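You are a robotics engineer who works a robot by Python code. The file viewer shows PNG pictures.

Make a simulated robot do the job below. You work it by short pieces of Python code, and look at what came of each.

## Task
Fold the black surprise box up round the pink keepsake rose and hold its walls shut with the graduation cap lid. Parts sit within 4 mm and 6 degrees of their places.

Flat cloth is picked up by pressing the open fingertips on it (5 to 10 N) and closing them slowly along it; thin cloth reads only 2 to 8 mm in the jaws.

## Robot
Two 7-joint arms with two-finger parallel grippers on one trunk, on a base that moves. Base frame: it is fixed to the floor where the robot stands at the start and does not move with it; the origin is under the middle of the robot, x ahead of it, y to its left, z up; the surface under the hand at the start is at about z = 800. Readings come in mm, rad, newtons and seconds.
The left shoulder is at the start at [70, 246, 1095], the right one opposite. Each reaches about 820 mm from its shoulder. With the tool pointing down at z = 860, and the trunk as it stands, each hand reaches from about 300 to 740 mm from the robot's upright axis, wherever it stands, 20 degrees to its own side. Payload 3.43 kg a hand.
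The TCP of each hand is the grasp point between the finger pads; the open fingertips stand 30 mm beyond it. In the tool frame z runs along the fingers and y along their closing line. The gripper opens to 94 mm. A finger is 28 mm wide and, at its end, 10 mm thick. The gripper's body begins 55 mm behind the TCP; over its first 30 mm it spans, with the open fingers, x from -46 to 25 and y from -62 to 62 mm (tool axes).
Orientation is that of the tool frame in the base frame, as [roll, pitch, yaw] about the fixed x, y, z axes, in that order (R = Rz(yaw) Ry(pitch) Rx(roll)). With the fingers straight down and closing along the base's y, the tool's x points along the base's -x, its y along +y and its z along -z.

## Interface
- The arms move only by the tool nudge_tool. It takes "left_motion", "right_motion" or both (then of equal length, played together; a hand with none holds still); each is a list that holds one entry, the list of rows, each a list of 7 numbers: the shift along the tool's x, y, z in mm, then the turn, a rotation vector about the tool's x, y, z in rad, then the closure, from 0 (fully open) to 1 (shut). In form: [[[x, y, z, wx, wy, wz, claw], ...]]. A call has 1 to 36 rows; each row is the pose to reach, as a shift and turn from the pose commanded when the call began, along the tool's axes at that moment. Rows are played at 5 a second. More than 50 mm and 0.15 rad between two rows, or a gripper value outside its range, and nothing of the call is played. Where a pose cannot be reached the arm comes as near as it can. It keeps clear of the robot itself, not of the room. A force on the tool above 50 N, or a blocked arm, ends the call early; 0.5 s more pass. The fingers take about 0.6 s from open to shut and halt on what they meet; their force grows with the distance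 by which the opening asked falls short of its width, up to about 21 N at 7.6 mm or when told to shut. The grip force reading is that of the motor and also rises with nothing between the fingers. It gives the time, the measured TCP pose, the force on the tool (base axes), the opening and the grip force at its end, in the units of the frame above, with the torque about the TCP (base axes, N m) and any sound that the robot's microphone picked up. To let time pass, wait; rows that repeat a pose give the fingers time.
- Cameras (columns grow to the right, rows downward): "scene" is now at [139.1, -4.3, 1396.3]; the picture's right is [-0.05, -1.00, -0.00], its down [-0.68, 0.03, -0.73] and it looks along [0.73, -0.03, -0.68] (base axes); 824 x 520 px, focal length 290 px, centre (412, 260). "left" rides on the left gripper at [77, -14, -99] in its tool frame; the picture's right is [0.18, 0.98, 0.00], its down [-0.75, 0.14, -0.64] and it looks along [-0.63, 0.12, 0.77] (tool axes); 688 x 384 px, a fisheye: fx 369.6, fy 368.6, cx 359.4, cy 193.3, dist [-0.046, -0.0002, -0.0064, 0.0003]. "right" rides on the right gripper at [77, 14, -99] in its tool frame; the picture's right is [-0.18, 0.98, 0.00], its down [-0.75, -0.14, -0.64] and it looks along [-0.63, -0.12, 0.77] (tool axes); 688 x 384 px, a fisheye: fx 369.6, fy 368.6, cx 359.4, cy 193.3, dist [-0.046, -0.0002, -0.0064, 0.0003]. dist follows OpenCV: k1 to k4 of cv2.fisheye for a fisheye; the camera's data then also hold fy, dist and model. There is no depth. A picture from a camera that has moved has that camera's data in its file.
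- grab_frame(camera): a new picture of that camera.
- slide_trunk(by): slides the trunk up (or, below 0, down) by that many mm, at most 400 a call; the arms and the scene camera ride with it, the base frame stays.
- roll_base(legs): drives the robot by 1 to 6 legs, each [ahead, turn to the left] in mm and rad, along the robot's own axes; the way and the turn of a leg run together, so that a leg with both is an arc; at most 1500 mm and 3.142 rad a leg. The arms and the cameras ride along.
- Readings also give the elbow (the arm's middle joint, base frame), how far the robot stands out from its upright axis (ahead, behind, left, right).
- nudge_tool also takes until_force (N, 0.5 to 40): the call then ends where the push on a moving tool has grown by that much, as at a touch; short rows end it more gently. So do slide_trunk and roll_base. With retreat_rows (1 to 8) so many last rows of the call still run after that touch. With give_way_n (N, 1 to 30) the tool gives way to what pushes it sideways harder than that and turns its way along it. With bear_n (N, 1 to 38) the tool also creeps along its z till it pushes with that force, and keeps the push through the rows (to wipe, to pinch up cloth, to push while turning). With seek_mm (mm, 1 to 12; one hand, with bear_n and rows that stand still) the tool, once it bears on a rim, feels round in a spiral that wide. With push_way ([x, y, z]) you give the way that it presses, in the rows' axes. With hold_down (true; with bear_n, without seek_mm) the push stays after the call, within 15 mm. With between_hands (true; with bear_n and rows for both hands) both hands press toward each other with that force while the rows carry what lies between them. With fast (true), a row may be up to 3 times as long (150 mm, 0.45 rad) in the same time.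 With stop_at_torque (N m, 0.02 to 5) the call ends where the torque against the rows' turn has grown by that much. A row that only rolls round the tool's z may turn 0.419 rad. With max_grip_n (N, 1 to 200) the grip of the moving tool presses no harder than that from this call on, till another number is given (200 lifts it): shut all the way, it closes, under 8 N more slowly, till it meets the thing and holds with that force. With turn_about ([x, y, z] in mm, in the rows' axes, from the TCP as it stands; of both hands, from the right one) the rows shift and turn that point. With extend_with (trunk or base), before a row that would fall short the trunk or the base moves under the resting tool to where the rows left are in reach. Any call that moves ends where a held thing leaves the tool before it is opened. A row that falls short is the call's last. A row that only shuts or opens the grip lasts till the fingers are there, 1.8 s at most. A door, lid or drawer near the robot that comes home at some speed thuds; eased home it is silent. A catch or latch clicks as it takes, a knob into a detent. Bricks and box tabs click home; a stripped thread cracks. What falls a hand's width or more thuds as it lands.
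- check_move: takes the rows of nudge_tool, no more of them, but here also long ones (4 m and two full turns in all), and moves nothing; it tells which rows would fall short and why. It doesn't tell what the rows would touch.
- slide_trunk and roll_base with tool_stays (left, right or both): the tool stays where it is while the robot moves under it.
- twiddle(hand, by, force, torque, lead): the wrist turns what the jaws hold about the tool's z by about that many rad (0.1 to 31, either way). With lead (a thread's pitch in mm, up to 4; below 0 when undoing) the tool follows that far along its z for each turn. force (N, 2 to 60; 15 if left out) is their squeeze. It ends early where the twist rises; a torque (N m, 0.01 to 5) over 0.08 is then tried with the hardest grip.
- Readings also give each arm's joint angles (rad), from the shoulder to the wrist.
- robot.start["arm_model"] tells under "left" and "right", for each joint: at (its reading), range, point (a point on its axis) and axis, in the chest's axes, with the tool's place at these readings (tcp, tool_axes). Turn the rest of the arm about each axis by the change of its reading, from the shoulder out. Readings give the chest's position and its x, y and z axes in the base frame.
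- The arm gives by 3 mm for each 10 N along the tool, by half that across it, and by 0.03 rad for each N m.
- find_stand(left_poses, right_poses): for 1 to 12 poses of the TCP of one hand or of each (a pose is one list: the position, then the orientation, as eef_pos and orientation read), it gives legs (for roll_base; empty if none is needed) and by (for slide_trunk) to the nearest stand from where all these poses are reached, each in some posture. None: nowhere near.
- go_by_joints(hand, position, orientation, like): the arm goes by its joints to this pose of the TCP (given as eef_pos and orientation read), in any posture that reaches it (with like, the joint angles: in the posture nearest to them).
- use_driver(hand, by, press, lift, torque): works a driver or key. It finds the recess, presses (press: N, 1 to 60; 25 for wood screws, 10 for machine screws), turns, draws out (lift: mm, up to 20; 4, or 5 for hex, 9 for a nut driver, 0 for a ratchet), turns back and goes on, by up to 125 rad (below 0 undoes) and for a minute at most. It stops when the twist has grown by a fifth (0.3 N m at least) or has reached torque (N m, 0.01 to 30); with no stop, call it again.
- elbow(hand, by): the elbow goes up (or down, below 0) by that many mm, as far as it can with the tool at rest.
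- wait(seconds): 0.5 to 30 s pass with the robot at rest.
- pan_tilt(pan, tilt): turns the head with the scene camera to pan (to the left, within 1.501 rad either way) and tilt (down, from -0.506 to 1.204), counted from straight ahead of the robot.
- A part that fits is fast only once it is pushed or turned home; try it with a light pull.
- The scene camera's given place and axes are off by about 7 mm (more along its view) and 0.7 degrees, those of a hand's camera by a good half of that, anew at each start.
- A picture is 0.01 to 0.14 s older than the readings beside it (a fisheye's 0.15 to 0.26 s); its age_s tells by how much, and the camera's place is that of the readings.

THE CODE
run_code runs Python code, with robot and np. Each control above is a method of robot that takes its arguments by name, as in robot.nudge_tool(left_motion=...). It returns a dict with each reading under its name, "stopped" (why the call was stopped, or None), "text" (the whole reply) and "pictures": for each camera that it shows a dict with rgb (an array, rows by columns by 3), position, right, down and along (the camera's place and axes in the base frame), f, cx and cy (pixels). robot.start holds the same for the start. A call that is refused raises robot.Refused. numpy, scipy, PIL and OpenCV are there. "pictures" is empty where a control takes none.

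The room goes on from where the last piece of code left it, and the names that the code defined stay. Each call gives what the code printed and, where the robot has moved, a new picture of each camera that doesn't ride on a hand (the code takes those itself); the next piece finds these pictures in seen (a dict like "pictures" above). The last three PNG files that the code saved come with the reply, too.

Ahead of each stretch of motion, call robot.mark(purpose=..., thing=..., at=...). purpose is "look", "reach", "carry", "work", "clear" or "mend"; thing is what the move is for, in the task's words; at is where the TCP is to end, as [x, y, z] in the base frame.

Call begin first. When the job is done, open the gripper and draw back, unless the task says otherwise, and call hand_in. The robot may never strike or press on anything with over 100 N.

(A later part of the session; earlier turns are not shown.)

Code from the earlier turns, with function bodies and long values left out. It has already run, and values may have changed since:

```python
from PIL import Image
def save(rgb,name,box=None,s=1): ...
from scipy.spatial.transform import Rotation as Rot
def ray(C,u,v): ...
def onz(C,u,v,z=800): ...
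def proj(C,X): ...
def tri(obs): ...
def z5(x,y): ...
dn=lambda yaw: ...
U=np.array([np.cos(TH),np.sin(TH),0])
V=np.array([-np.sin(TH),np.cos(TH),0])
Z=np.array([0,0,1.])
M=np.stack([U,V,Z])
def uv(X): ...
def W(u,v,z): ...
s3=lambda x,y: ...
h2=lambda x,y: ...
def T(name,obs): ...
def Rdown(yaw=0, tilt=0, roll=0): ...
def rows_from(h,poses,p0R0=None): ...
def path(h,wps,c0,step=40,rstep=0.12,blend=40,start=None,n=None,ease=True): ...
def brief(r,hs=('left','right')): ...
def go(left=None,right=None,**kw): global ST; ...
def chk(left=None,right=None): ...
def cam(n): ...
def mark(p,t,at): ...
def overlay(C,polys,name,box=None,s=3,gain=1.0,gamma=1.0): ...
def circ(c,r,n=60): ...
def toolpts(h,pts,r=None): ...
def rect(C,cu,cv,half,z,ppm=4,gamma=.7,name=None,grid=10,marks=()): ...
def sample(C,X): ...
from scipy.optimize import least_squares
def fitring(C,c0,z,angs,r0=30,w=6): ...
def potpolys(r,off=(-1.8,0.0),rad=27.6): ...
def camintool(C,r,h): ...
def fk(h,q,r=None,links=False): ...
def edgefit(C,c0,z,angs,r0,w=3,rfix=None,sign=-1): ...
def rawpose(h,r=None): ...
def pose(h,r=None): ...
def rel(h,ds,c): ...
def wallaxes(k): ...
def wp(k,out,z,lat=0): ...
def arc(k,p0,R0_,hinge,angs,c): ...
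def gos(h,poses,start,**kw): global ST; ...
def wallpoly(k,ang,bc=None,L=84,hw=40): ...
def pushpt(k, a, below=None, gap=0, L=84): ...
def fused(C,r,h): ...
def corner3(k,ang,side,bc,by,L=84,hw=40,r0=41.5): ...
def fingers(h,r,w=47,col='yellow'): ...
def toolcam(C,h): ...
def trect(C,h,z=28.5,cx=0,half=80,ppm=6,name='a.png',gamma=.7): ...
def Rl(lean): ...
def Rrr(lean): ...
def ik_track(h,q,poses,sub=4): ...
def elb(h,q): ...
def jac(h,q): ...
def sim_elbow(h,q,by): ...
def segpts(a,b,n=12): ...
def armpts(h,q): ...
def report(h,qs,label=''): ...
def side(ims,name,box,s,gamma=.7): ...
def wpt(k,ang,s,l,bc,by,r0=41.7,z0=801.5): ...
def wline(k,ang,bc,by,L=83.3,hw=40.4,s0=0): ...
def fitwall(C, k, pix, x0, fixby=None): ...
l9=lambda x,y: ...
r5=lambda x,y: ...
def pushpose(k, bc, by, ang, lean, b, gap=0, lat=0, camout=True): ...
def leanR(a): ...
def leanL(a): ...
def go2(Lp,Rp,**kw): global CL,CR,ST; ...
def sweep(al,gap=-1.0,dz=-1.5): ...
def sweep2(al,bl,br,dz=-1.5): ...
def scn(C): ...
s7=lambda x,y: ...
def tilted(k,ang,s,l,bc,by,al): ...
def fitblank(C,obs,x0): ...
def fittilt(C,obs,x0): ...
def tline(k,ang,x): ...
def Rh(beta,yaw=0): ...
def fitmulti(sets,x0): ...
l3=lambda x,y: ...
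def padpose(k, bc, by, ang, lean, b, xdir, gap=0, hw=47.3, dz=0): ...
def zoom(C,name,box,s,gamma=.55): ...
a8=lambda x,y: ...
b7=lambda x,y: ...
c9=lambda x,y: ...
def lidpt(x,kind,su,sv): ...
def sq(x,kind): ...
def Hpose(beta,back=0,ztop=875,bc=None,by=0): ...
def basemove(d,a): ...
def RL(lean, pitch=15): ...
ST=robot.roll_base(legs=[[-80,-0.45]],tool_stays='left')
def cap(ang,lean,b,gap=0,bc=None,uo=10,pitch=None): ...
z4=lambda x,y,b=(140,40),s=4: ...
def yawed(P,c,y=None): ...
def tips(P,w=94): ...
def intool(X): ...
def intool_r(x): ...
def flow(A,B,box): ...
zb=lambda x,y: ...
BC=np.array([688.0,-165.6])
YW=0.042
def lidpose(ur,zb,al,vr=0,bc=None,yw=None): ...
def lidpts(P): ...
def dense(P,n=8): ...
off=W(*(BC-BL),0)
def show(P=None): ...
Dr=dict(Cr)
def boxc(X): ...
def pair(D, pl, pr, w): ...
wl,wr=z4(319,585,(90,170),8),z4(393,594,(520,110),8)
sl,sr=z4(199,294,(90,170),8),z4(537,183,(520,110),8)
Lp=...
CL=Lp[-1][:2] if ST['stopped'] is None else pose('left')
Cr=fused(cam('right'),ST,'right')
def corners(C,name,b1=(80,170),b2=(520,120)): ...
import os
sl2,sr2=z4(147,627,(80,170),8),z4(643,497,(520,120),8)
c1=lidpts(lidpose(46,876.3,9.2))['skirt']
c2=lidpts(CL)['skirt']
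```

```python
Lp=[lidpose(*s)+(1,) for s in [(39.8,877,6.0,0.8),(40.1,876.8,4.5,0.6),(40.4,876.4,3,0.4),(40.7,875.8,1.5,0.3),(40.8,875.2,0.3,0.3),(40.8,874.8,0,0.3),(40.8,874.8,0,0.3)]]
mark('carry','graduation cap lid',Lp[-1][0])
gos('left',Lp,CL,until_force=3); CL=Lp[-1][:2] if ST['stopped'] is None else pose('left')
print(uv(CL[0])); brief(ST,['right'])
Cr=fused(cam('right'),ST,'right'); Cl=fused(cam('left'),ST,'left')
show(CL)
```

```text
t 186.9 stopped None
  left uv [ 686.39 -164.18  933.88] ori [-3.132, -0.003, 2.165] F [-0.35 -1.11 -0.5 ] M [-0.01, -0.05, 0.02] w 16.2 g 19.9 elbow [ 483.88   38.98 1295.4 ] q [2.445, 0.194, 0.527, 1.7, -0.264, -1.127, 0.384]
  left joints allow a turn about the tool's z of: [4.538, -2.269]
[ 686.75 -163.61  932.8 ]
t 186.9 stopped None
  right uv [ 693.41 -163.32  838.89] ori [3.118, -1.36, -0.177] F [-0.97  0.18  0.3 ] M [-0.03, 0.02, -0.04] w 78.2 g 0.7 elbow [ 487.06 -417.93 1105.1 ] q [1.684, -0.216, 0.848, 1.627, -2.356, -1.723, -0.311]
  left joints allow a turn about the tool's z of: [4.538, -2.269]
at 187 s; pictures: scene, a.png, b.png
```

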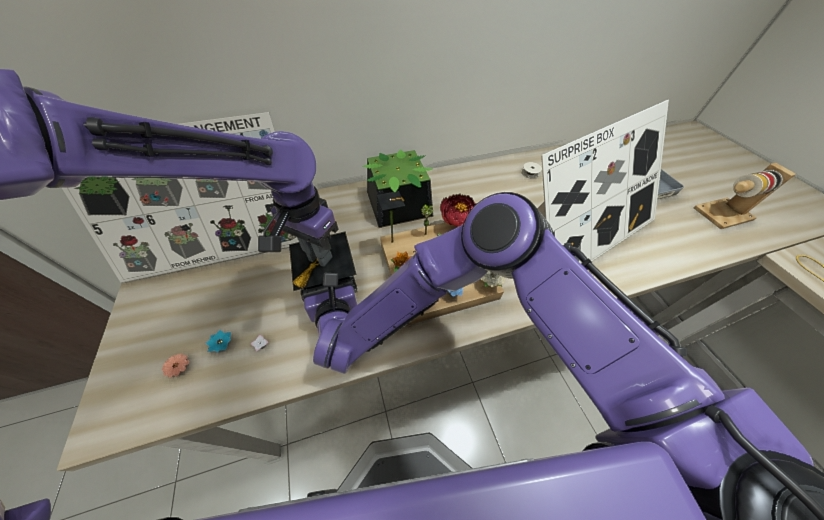

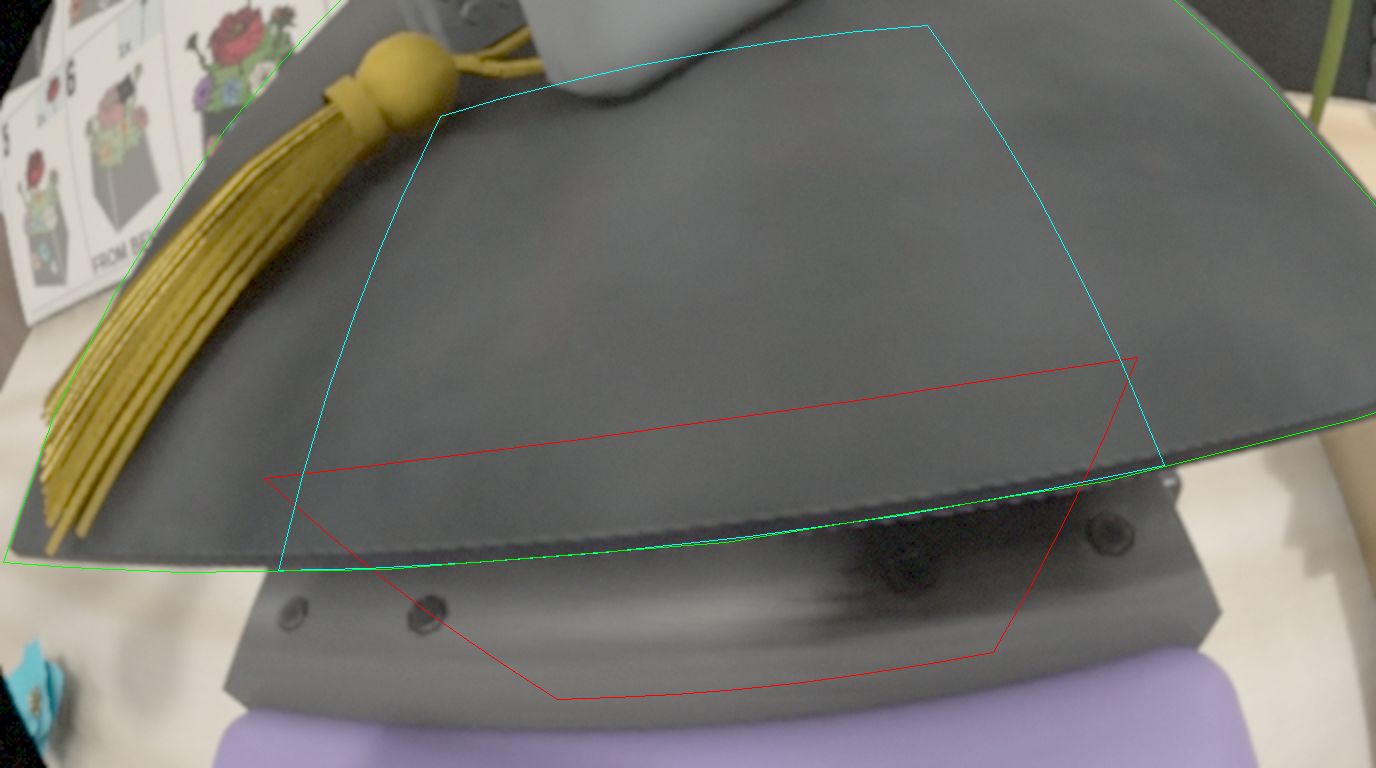

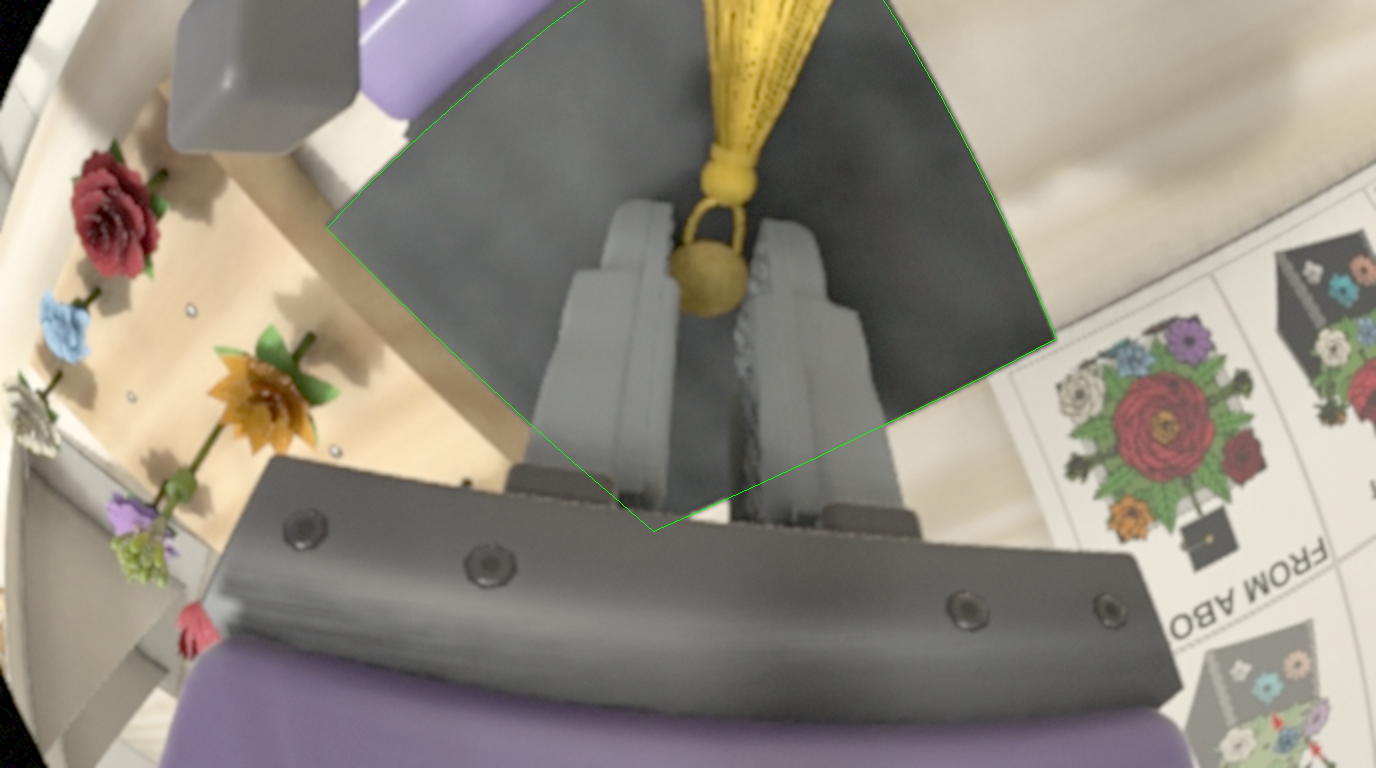

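```python
CR=pose('right')
nU=W(np.cos(YW),np.sin(YW),0); nV=W(-np.sin(YW),np.cos(YW),0)
steps=[(0,0,0,0.135),(0,-0.4,0,0.10),(0,-0.8,0,0.06),(0,-1.2,0,0.0),(-4,-1.3,0,0),(-14,-1.3,0.5,0),(-30,-1.3,2,0),(-50,-1.3,5,0),(-70,-1.3,8,0),(-88,-1.3,11,0),(-101,-1.3,13,0),(-106,-1.3,14,0)]
Rp=[(CR[0]+nU*a+nV*b+Z*c,CR[1],k) for a,b,c,k in steps]
chk(right=Rp)
mark('clear','surprise box walls',Rp[-1][0])
gos('right',Rp,CR); CR=Rp[-1][:2]
brief(ST,['left'])
Cr=fused(cam('right'),ST,'right'); Cl=fused(cam('left'),ST,'left')
angs=dict(far=90,left=90,near=90,right=90)
show(CL)
```

```text
every row is in reach
t 189.8 stopped None
  right uv [ 589.13 -168.87  850.74] ori [3.118, -1.359, -0.177] F [-0.56  0.18 -0.1 ] M [-0.02, -0.02, -0.03] w 93.3 g 0.0 elbow [ 488.87 -430.76 1090.1 ] q [1.62, -0.161, 0.932, 1.941, -2.173, -2.194, -0.103]
  right joints allow a turn about the tool's z of: [3.665, -1.222]
t 189.8 stopped None
  left uv [ 686.41 -163.26  932.51] ori [-3.132, -0.006, 2.165] F [-0.21  0.46 -0.1 ] M [0.05, 0.02, -0.02] w 16.2 g 20.0 elbow [ 481.78   36.12 1297.4 ] q [2.438, 0.192, 0.525, 1.7, -0.267, -1.121, 0.382]
  right joints allow a turn about the tool's z of: [3.665, -1.222]
at 190 s; pictures: scene, a.png, b.png
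```

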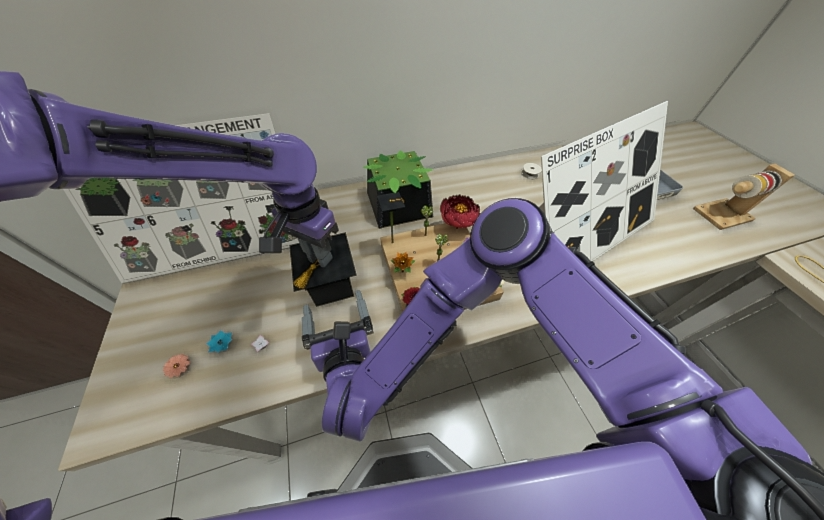

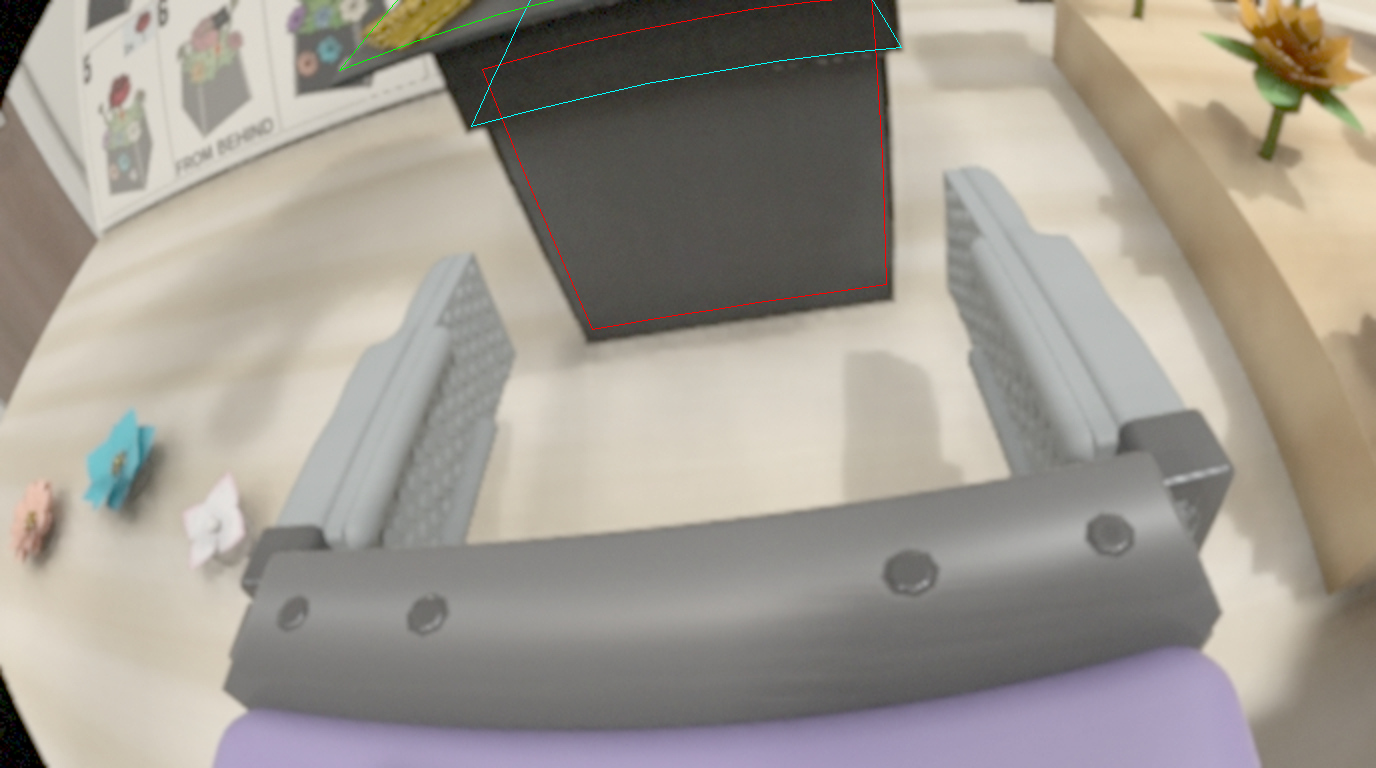

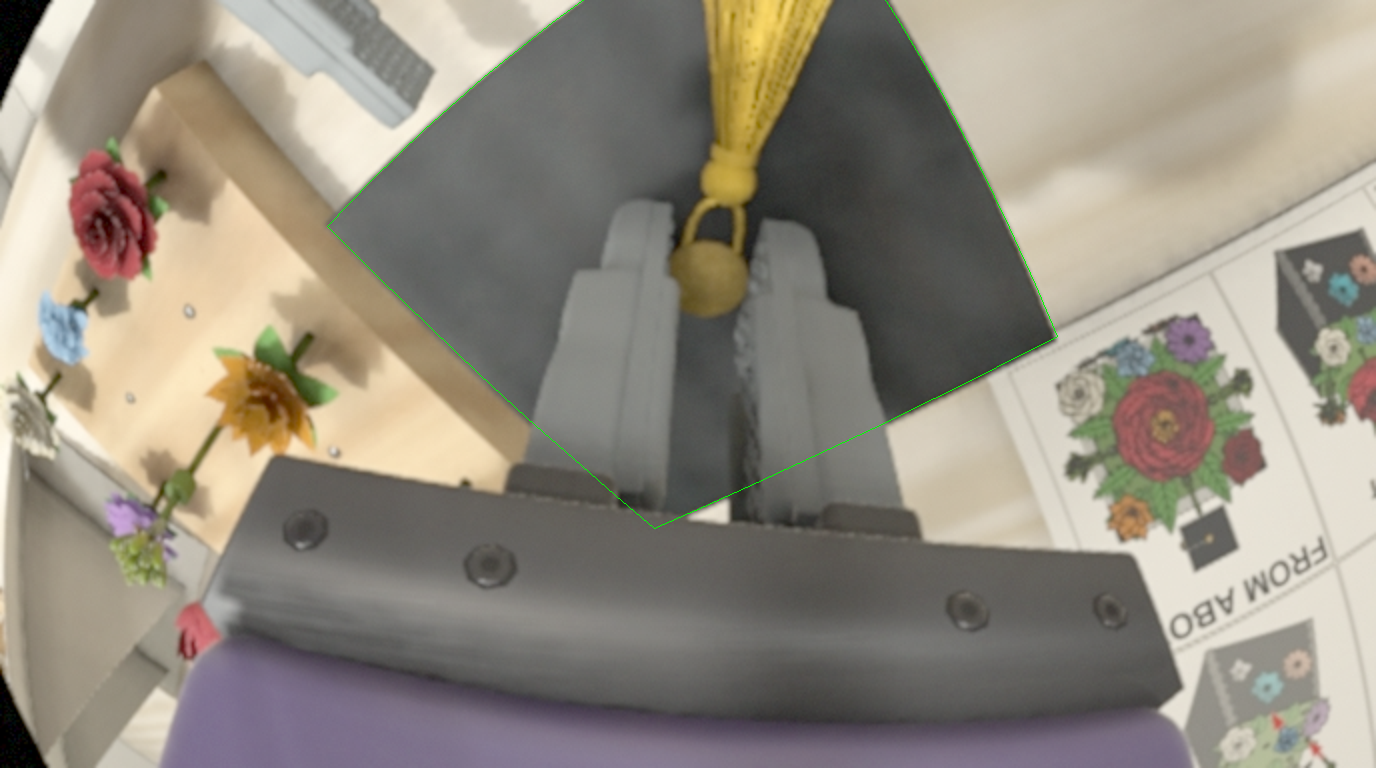

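```python
P0=CL
Lp=[(P0[0]-Z*d,P0[1],1) for d in (2,5.5,9,12,14,15.2,16.2,17.2,18.2,19.2,20.2,21.2,22.2)]
mark('work','graduation cap lid',P0[0]-Z*16.5)
gos('left',Lp,CL,until_force=7); CL=pose('left')
Cr=fused(cam('right'),ST,'right'); Cl=fused(cam('left'),ST,'left')
show(CL)
```

```text
t 192.3 stopped stopped in row 10 (left hand): the force on the tool changed by as much as was asked; the commanded pose now lies on the row's line, as far along as the tool got
  left uv [ 685.76 -163.19  917.82] ori [-3.139, -0.002, 2.162] F [0.01 0.82 1.3 ] M [0.01, 0.04, 0.0] w 16.2 g 18.9 elbow [ 485.82   31.63 1292.7 ] q [2.419, 0.178, 0.511, 1.71, -0.295, -1.072, 0.377]
  left joints allow a turn about the tool's z of: [4.538, -2.269] | stopped in row 10 (left hand): the force on the tool changed by as much as was asked; the commanded pose now lies on the row's line, as far along as the tool got
at 192 s; pictures: scene, a.png, b.png
```

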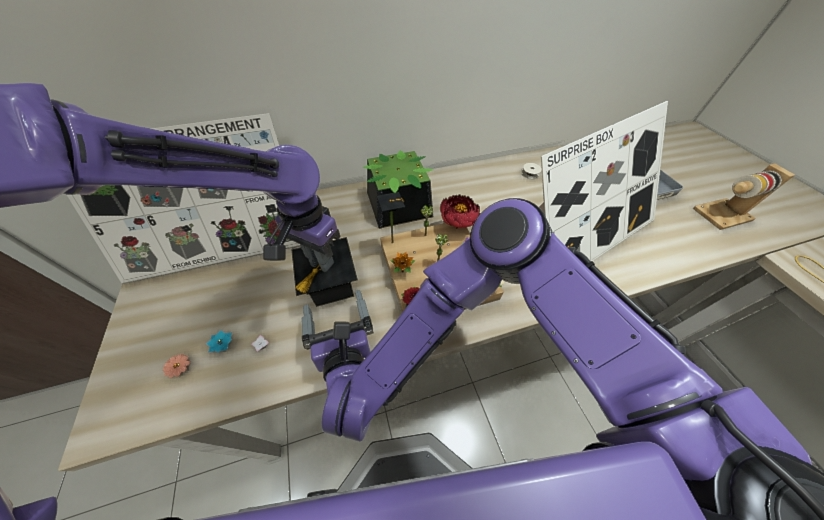

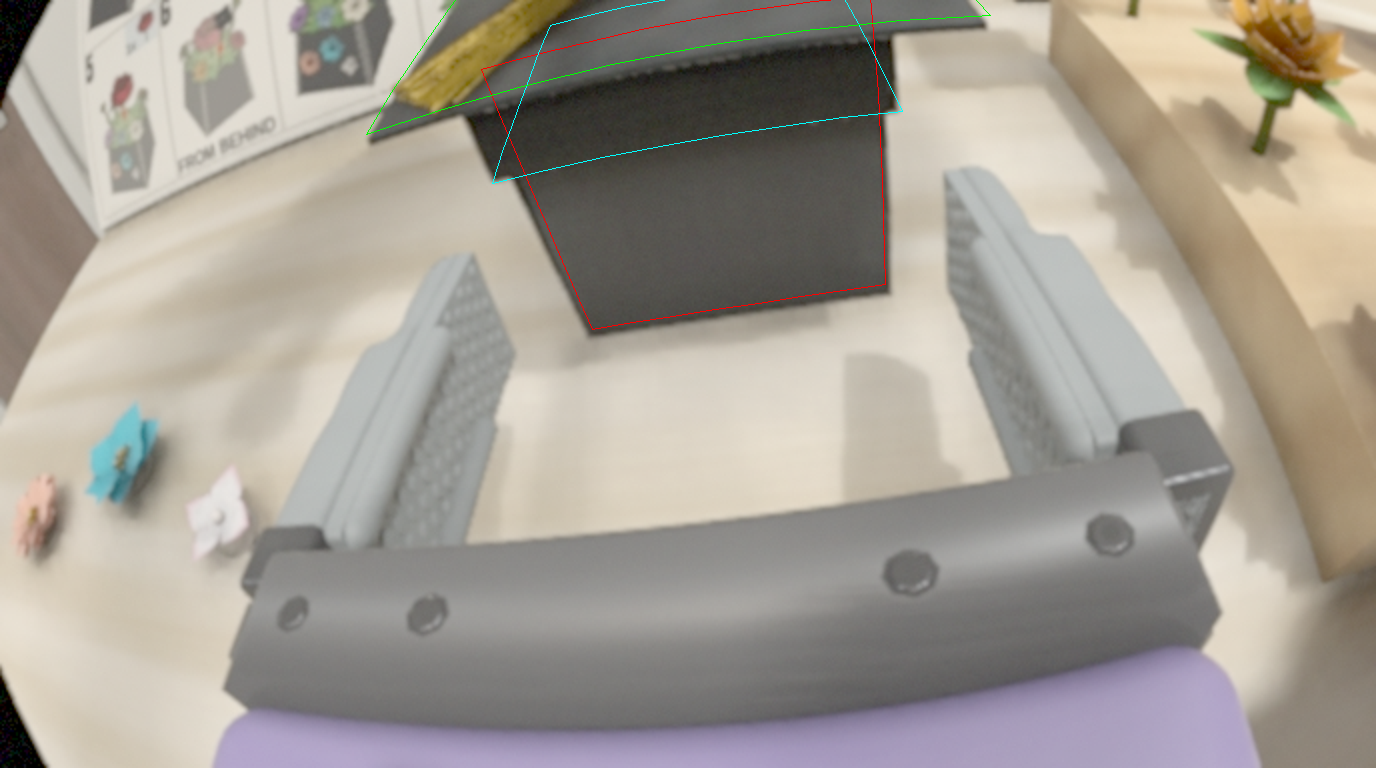

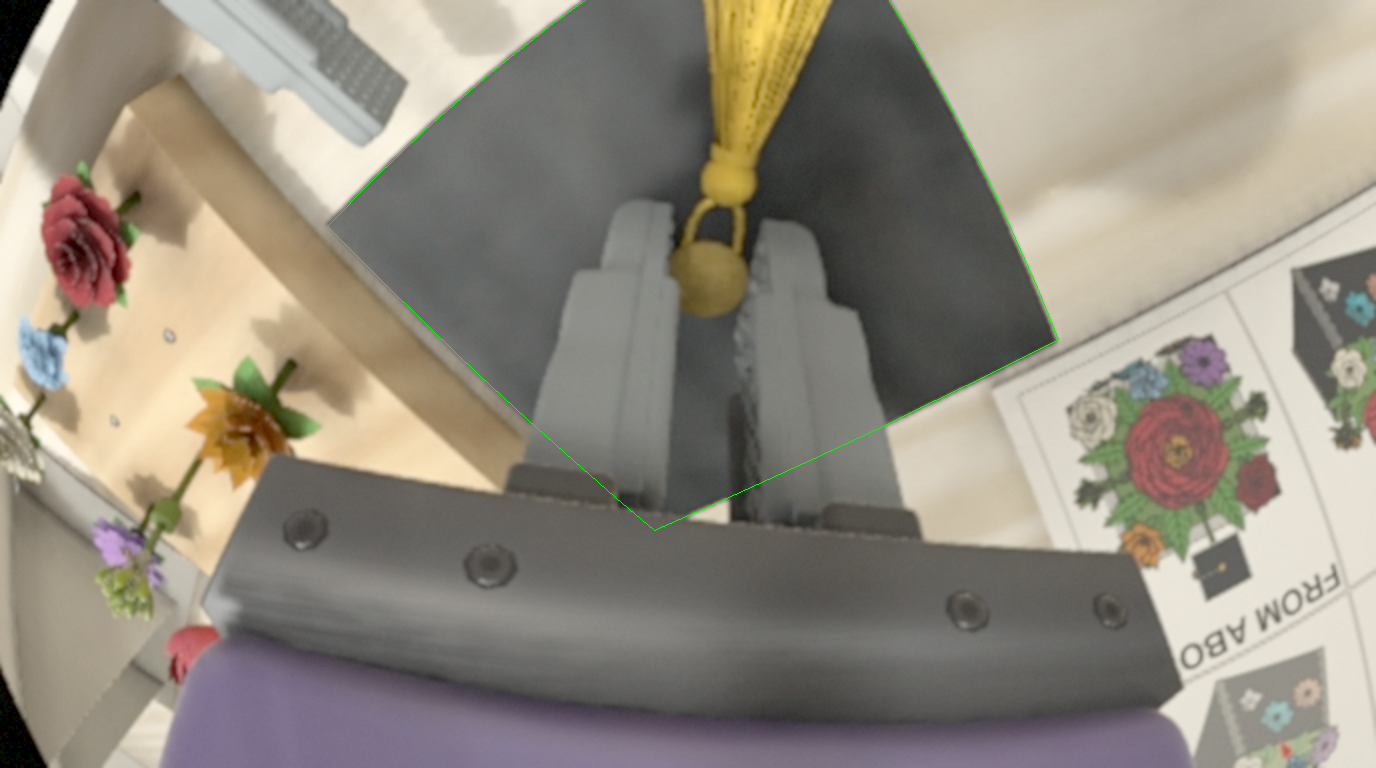

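```python
Cr_pre=Cr
ST=robot.nudge_tool(left_motion=[[[0,0,0,0,0,0,1]]*4],bear_n=12); brief(ST,['left'])
Cr=fused(cam('right'),ST,'right')
print('lid corner shift',flow(Cr_pre,Cr,(175,30,255,100)),flow(Cr_pre,Cr,(420,0,510,64)),'box foot',flow(Cr_pre,Cr,(270,135,334,199)),'table',flow(Cr_pre,Cr,(20,190,140,290)))
side([Cr_pre,Cr],'a.png',(170,0,510,190),2,gamma=.55)
```

```text
t 193.2 stopped None
  left uv [ 686.23 -163.55  917.32] ori [-3.141, 0.005, 2.162] F [-0.04  1.02 12.3 ] M [-0.02, 0.03, 0.0] w 16.2 g 19.6 elbow [ 490.08   32.33 1291.9 ] q [2.416, 0.176, 0.51, 1.709, -0.298, -1.065, 0.375]
  left joints allow a turn about the tool's z of: [4.538, -2.094]
lid corner shift [1.93 0.74] [0.08 1.25] box foot [ 0.67 -0.2 ] table [ 1.07 -0.42]
at 193 s; pictures: scene, a.png
```

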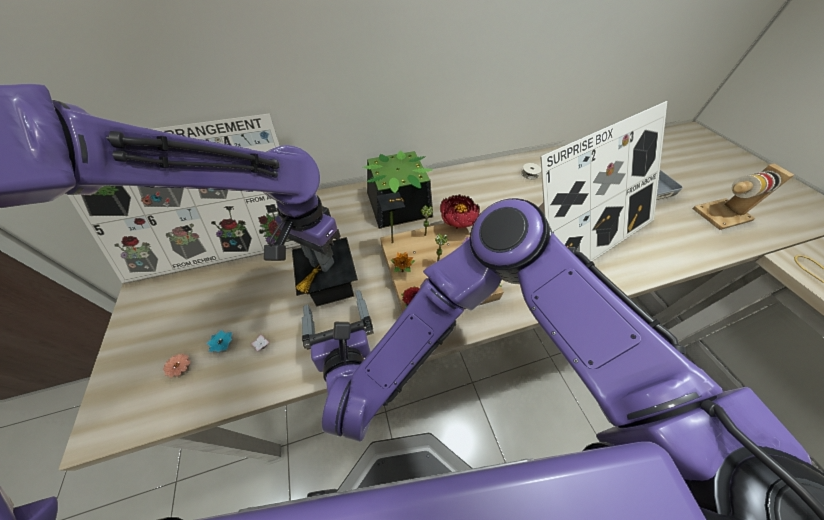

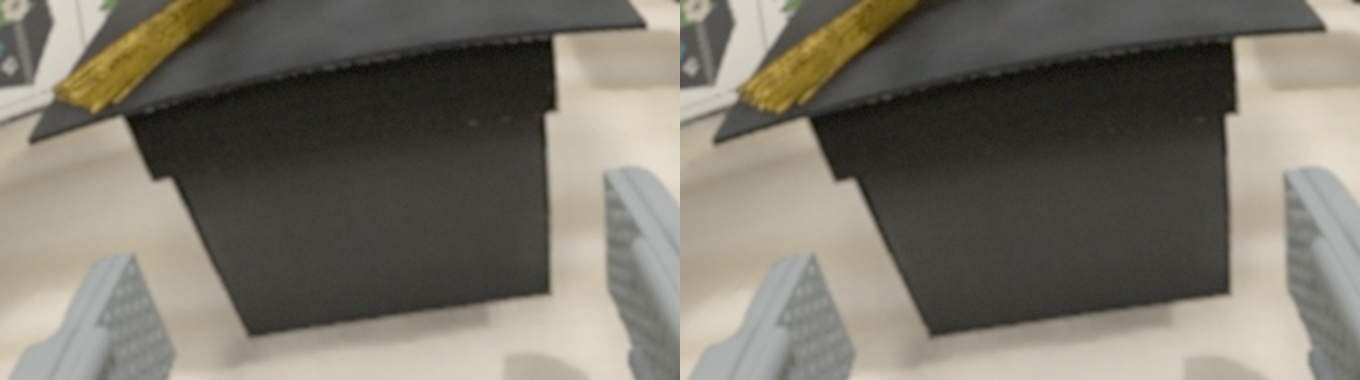

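```python
CL=pose('left'); CR=pose('right')
L0=[(CL[0],CL[1],0.68),(CL[0]+Z*2,CL[1],0.6)]
L1=path('left',[(CL[0]+Z*45,CL[1],0.4),(W(665,-70,1010),Rdown(-0.55),0)],0.6,step=25,blend=40,start=L0[-1][:2])
Lp=L0+L1
Rp=path('right',[(W(545,-180,925),Rh(26,YW),0)],0,n=len(Lp))
chk(left=Lp,right=Rp)
mark('clear','graduation cap lid',Lp[-1][0])
go2(Lp,Rp)
Cr=fused(cam('right'),ST,'right'); Cl=fused(cam('left'),ST,'left')
zoom(Cr,'a.png',(0,0,688,384),2,gamma=.6); zoom(Cl,'b.png',(0,0,688,384),2,gamma=.6)
S=cam('scene'); zoom(S,'c.png',(230,170,530,380),4,gamma=.7)
```

```text
every row is in reach
t 196.5 stopped None
  left uv [ 663.41  -68.76 1006.2 ] ori [-3.137, -0.008, 2.362] F [-0.27 -0.17 -0.2 ] M [0.03, 0.03, 0.02] w 94.1 g 0.1 elbow [ 417.36  107.06 1338.8 ] q [2.759, 0.377, 0.358, 1.885, -0.185, -1.26, 0.459]
  right uv [ 544.06 -179.71  925.04] ori [-3.132, -1.115, -0.199] F [-0.24  0.56  0.3 ] M [-0.01, -0.01, -0.02] w 93.3 g 0.1 elbow [ 487.4  -474.38 1137.3 ] q [1.763, 0.002, 1.218, 2.217, -1.848, -2.171, -0.258]
  left joints allow a turn about the tool's z of: [4.887, -2.793] | right joints allow a turn about the tool's z of: [4.363, -2.793]
at 197 s; pictures: scene, a.png, b.png, c.png
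```

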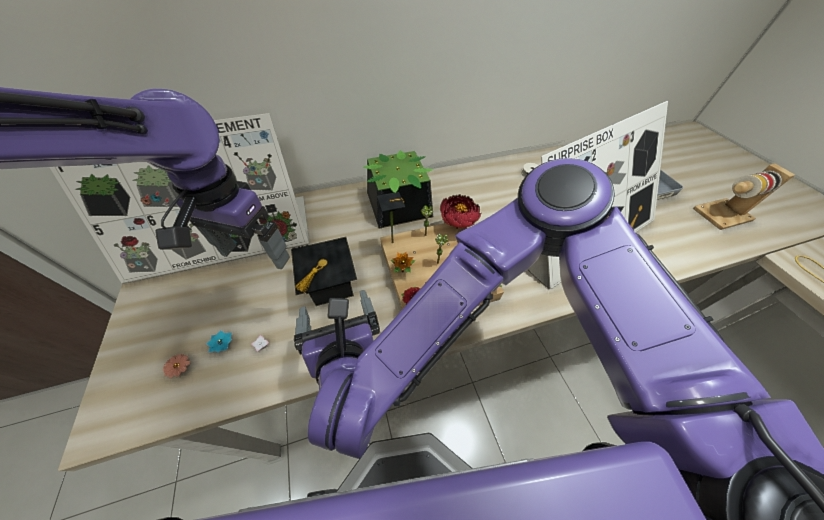

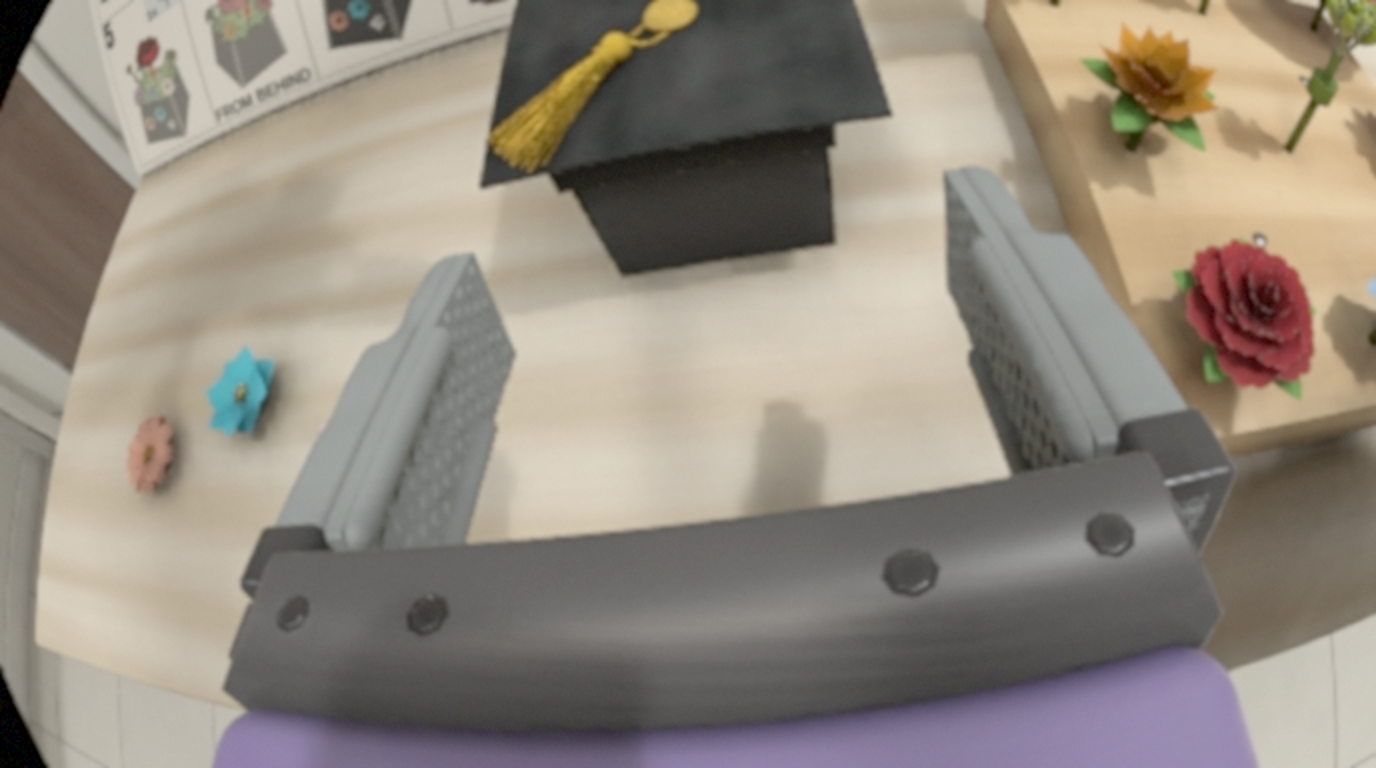

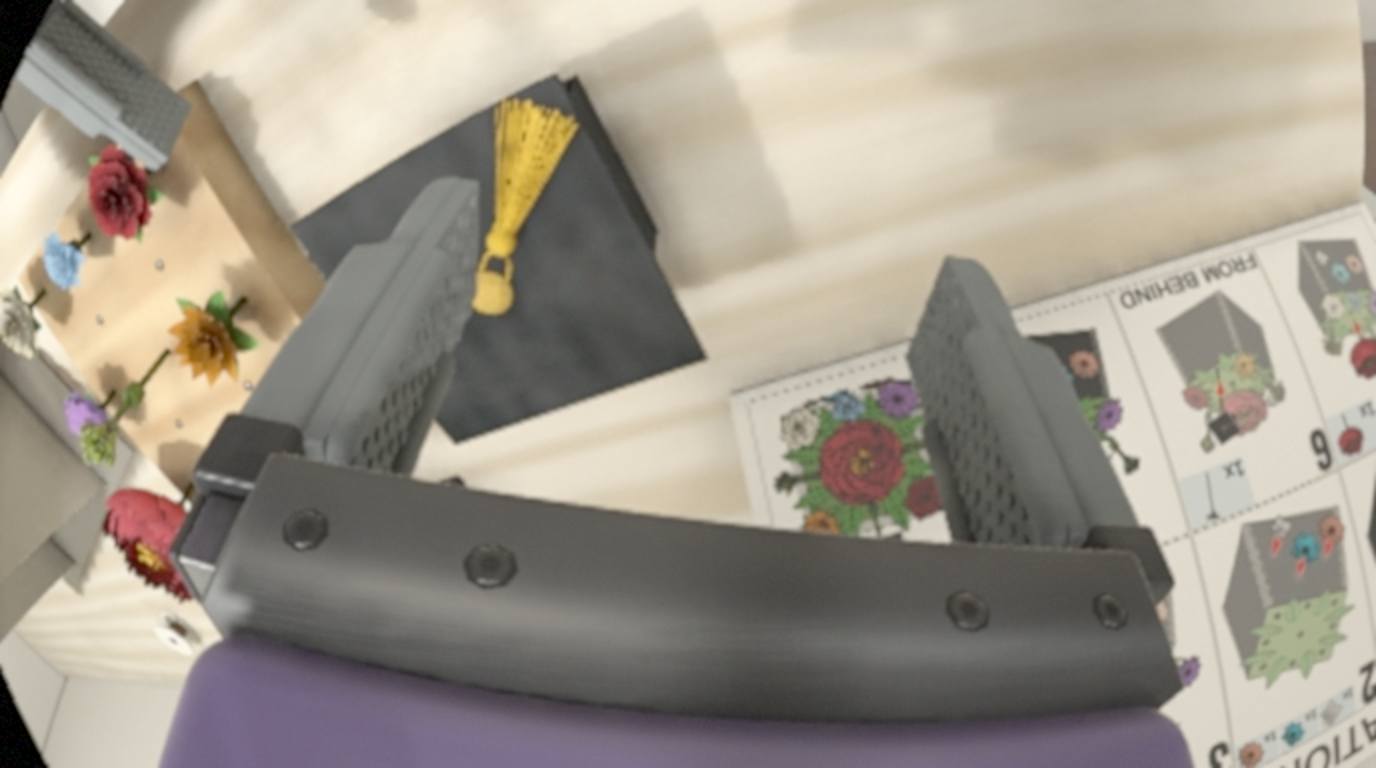

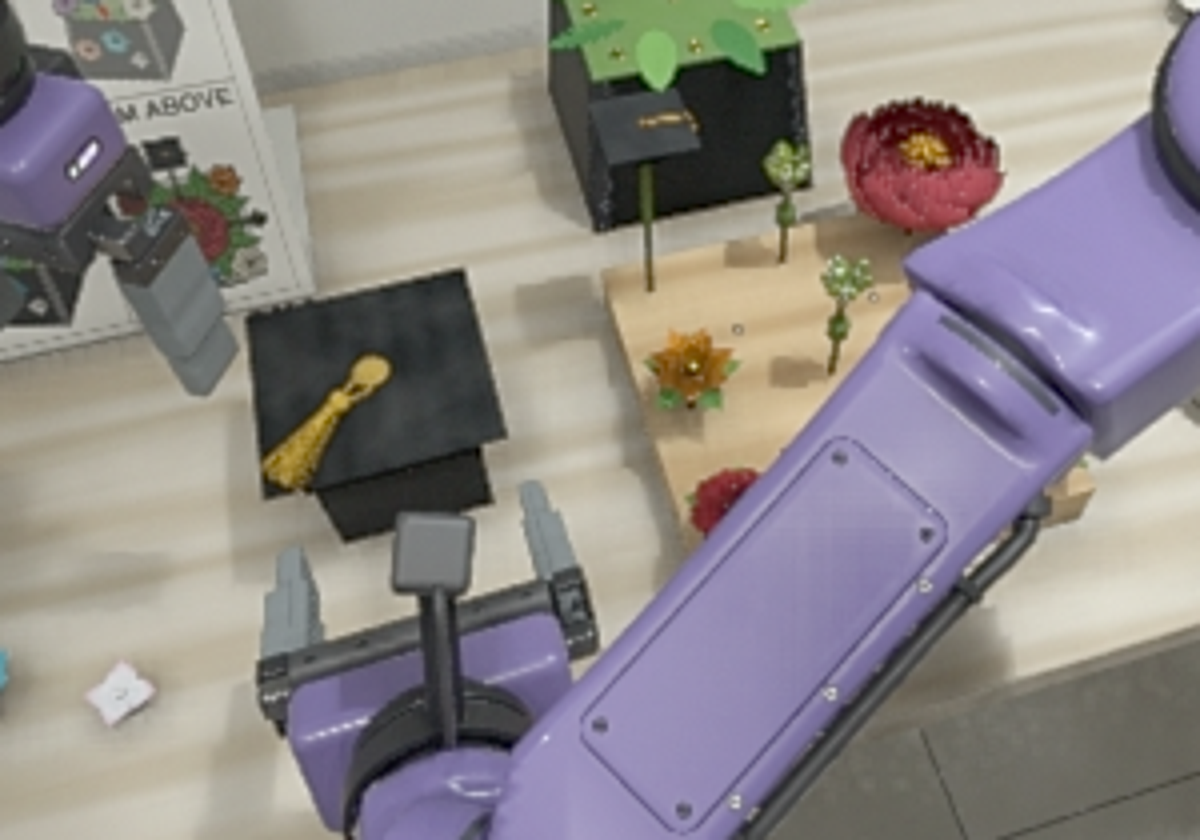

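```python
Cl1,Cr1=Cl,Cr
ST=robot.wait(seconds=3)
Cr=fused(cam('right'),ST,'right'); Cl=fused(cam('left'),ST,'left')
print('lid',flow(Cr1,Cr,(240,0,450,100)),'foot',flow(Cr1,Cr,(290,100,430,160)),'table',flow(Cr1,Cr,(40,160,150,260)))
def fb(x):
    Rl=Rot.from_rotvec(U*x[4]+V*x[5])*Rot.from_euler('z',x[3]); c=W(*x[:3])
    P=lambda a,b:c+Rl.apply(W(a*59,b*59,0))
    D=dict(Cr); D['position']=np.array(Cr['position'])+M.T@x[6:9]
    o=[proj(Cl,P(a,b))[0]-np.array(h2(*p)) for (a,b),p in [((-1,1),(557,75)),((1,1),(706,357)),((1,-1),(456,442)),((-1,-1),(292,227))]]
    o+=[proj(D,P(a,b))[0]-np.array(h2(*p)) for (a,b),p in [((-1,1),(481,184)),((-1,-1),(889,112))]]
    return np.r_[np.concatenate(o),x[6:9]/2*0.6]
o=least_squares(fb,[686,-163,887,0.04,0,0,0,0,0]); print(np.round(o.x[:3],1),np.degrees(o.x[3:6]),np.abs(o.fun).max())
overlay(Cl,[(wline('far',56,o.x[:2],YW),'red'),(wline('left',90,o.x[:2],YW),'cyan')],'a.png',(120,10,420,260),4,gamma=.55)
print([l for l in ST['text'].split('\n') if 'sound' in l.lower() or 'heard' in l.lower()])
```

```text
lid [-0.13 -0.1 ] foot [-0.06  0.1 ] table [-0.04  0.17]
[ 689.3 -163.   887.5] [ 1.7  -0.21  0.73] 0.47744390762537137
[]
at 200 s; pictures: scene, a.png
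```

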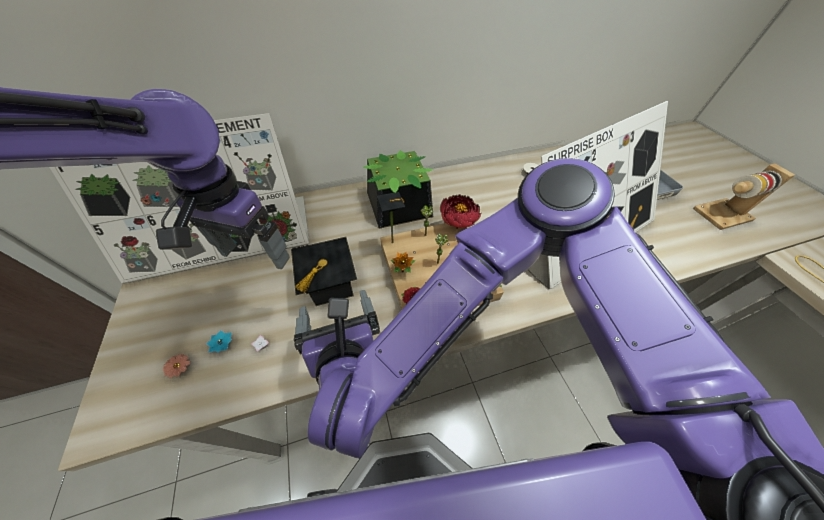

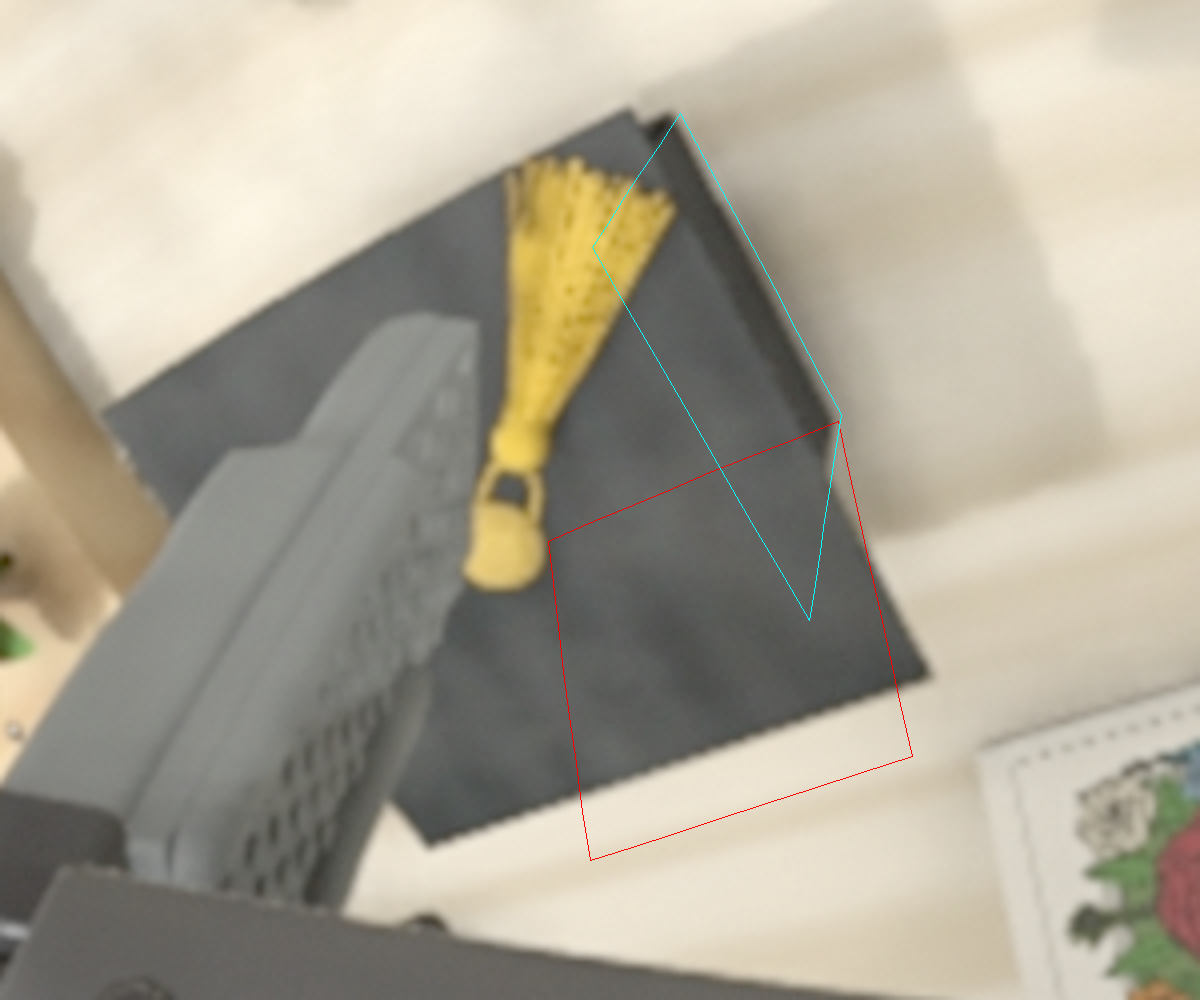

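Request:
hand_in()

```text
Handed in.
```

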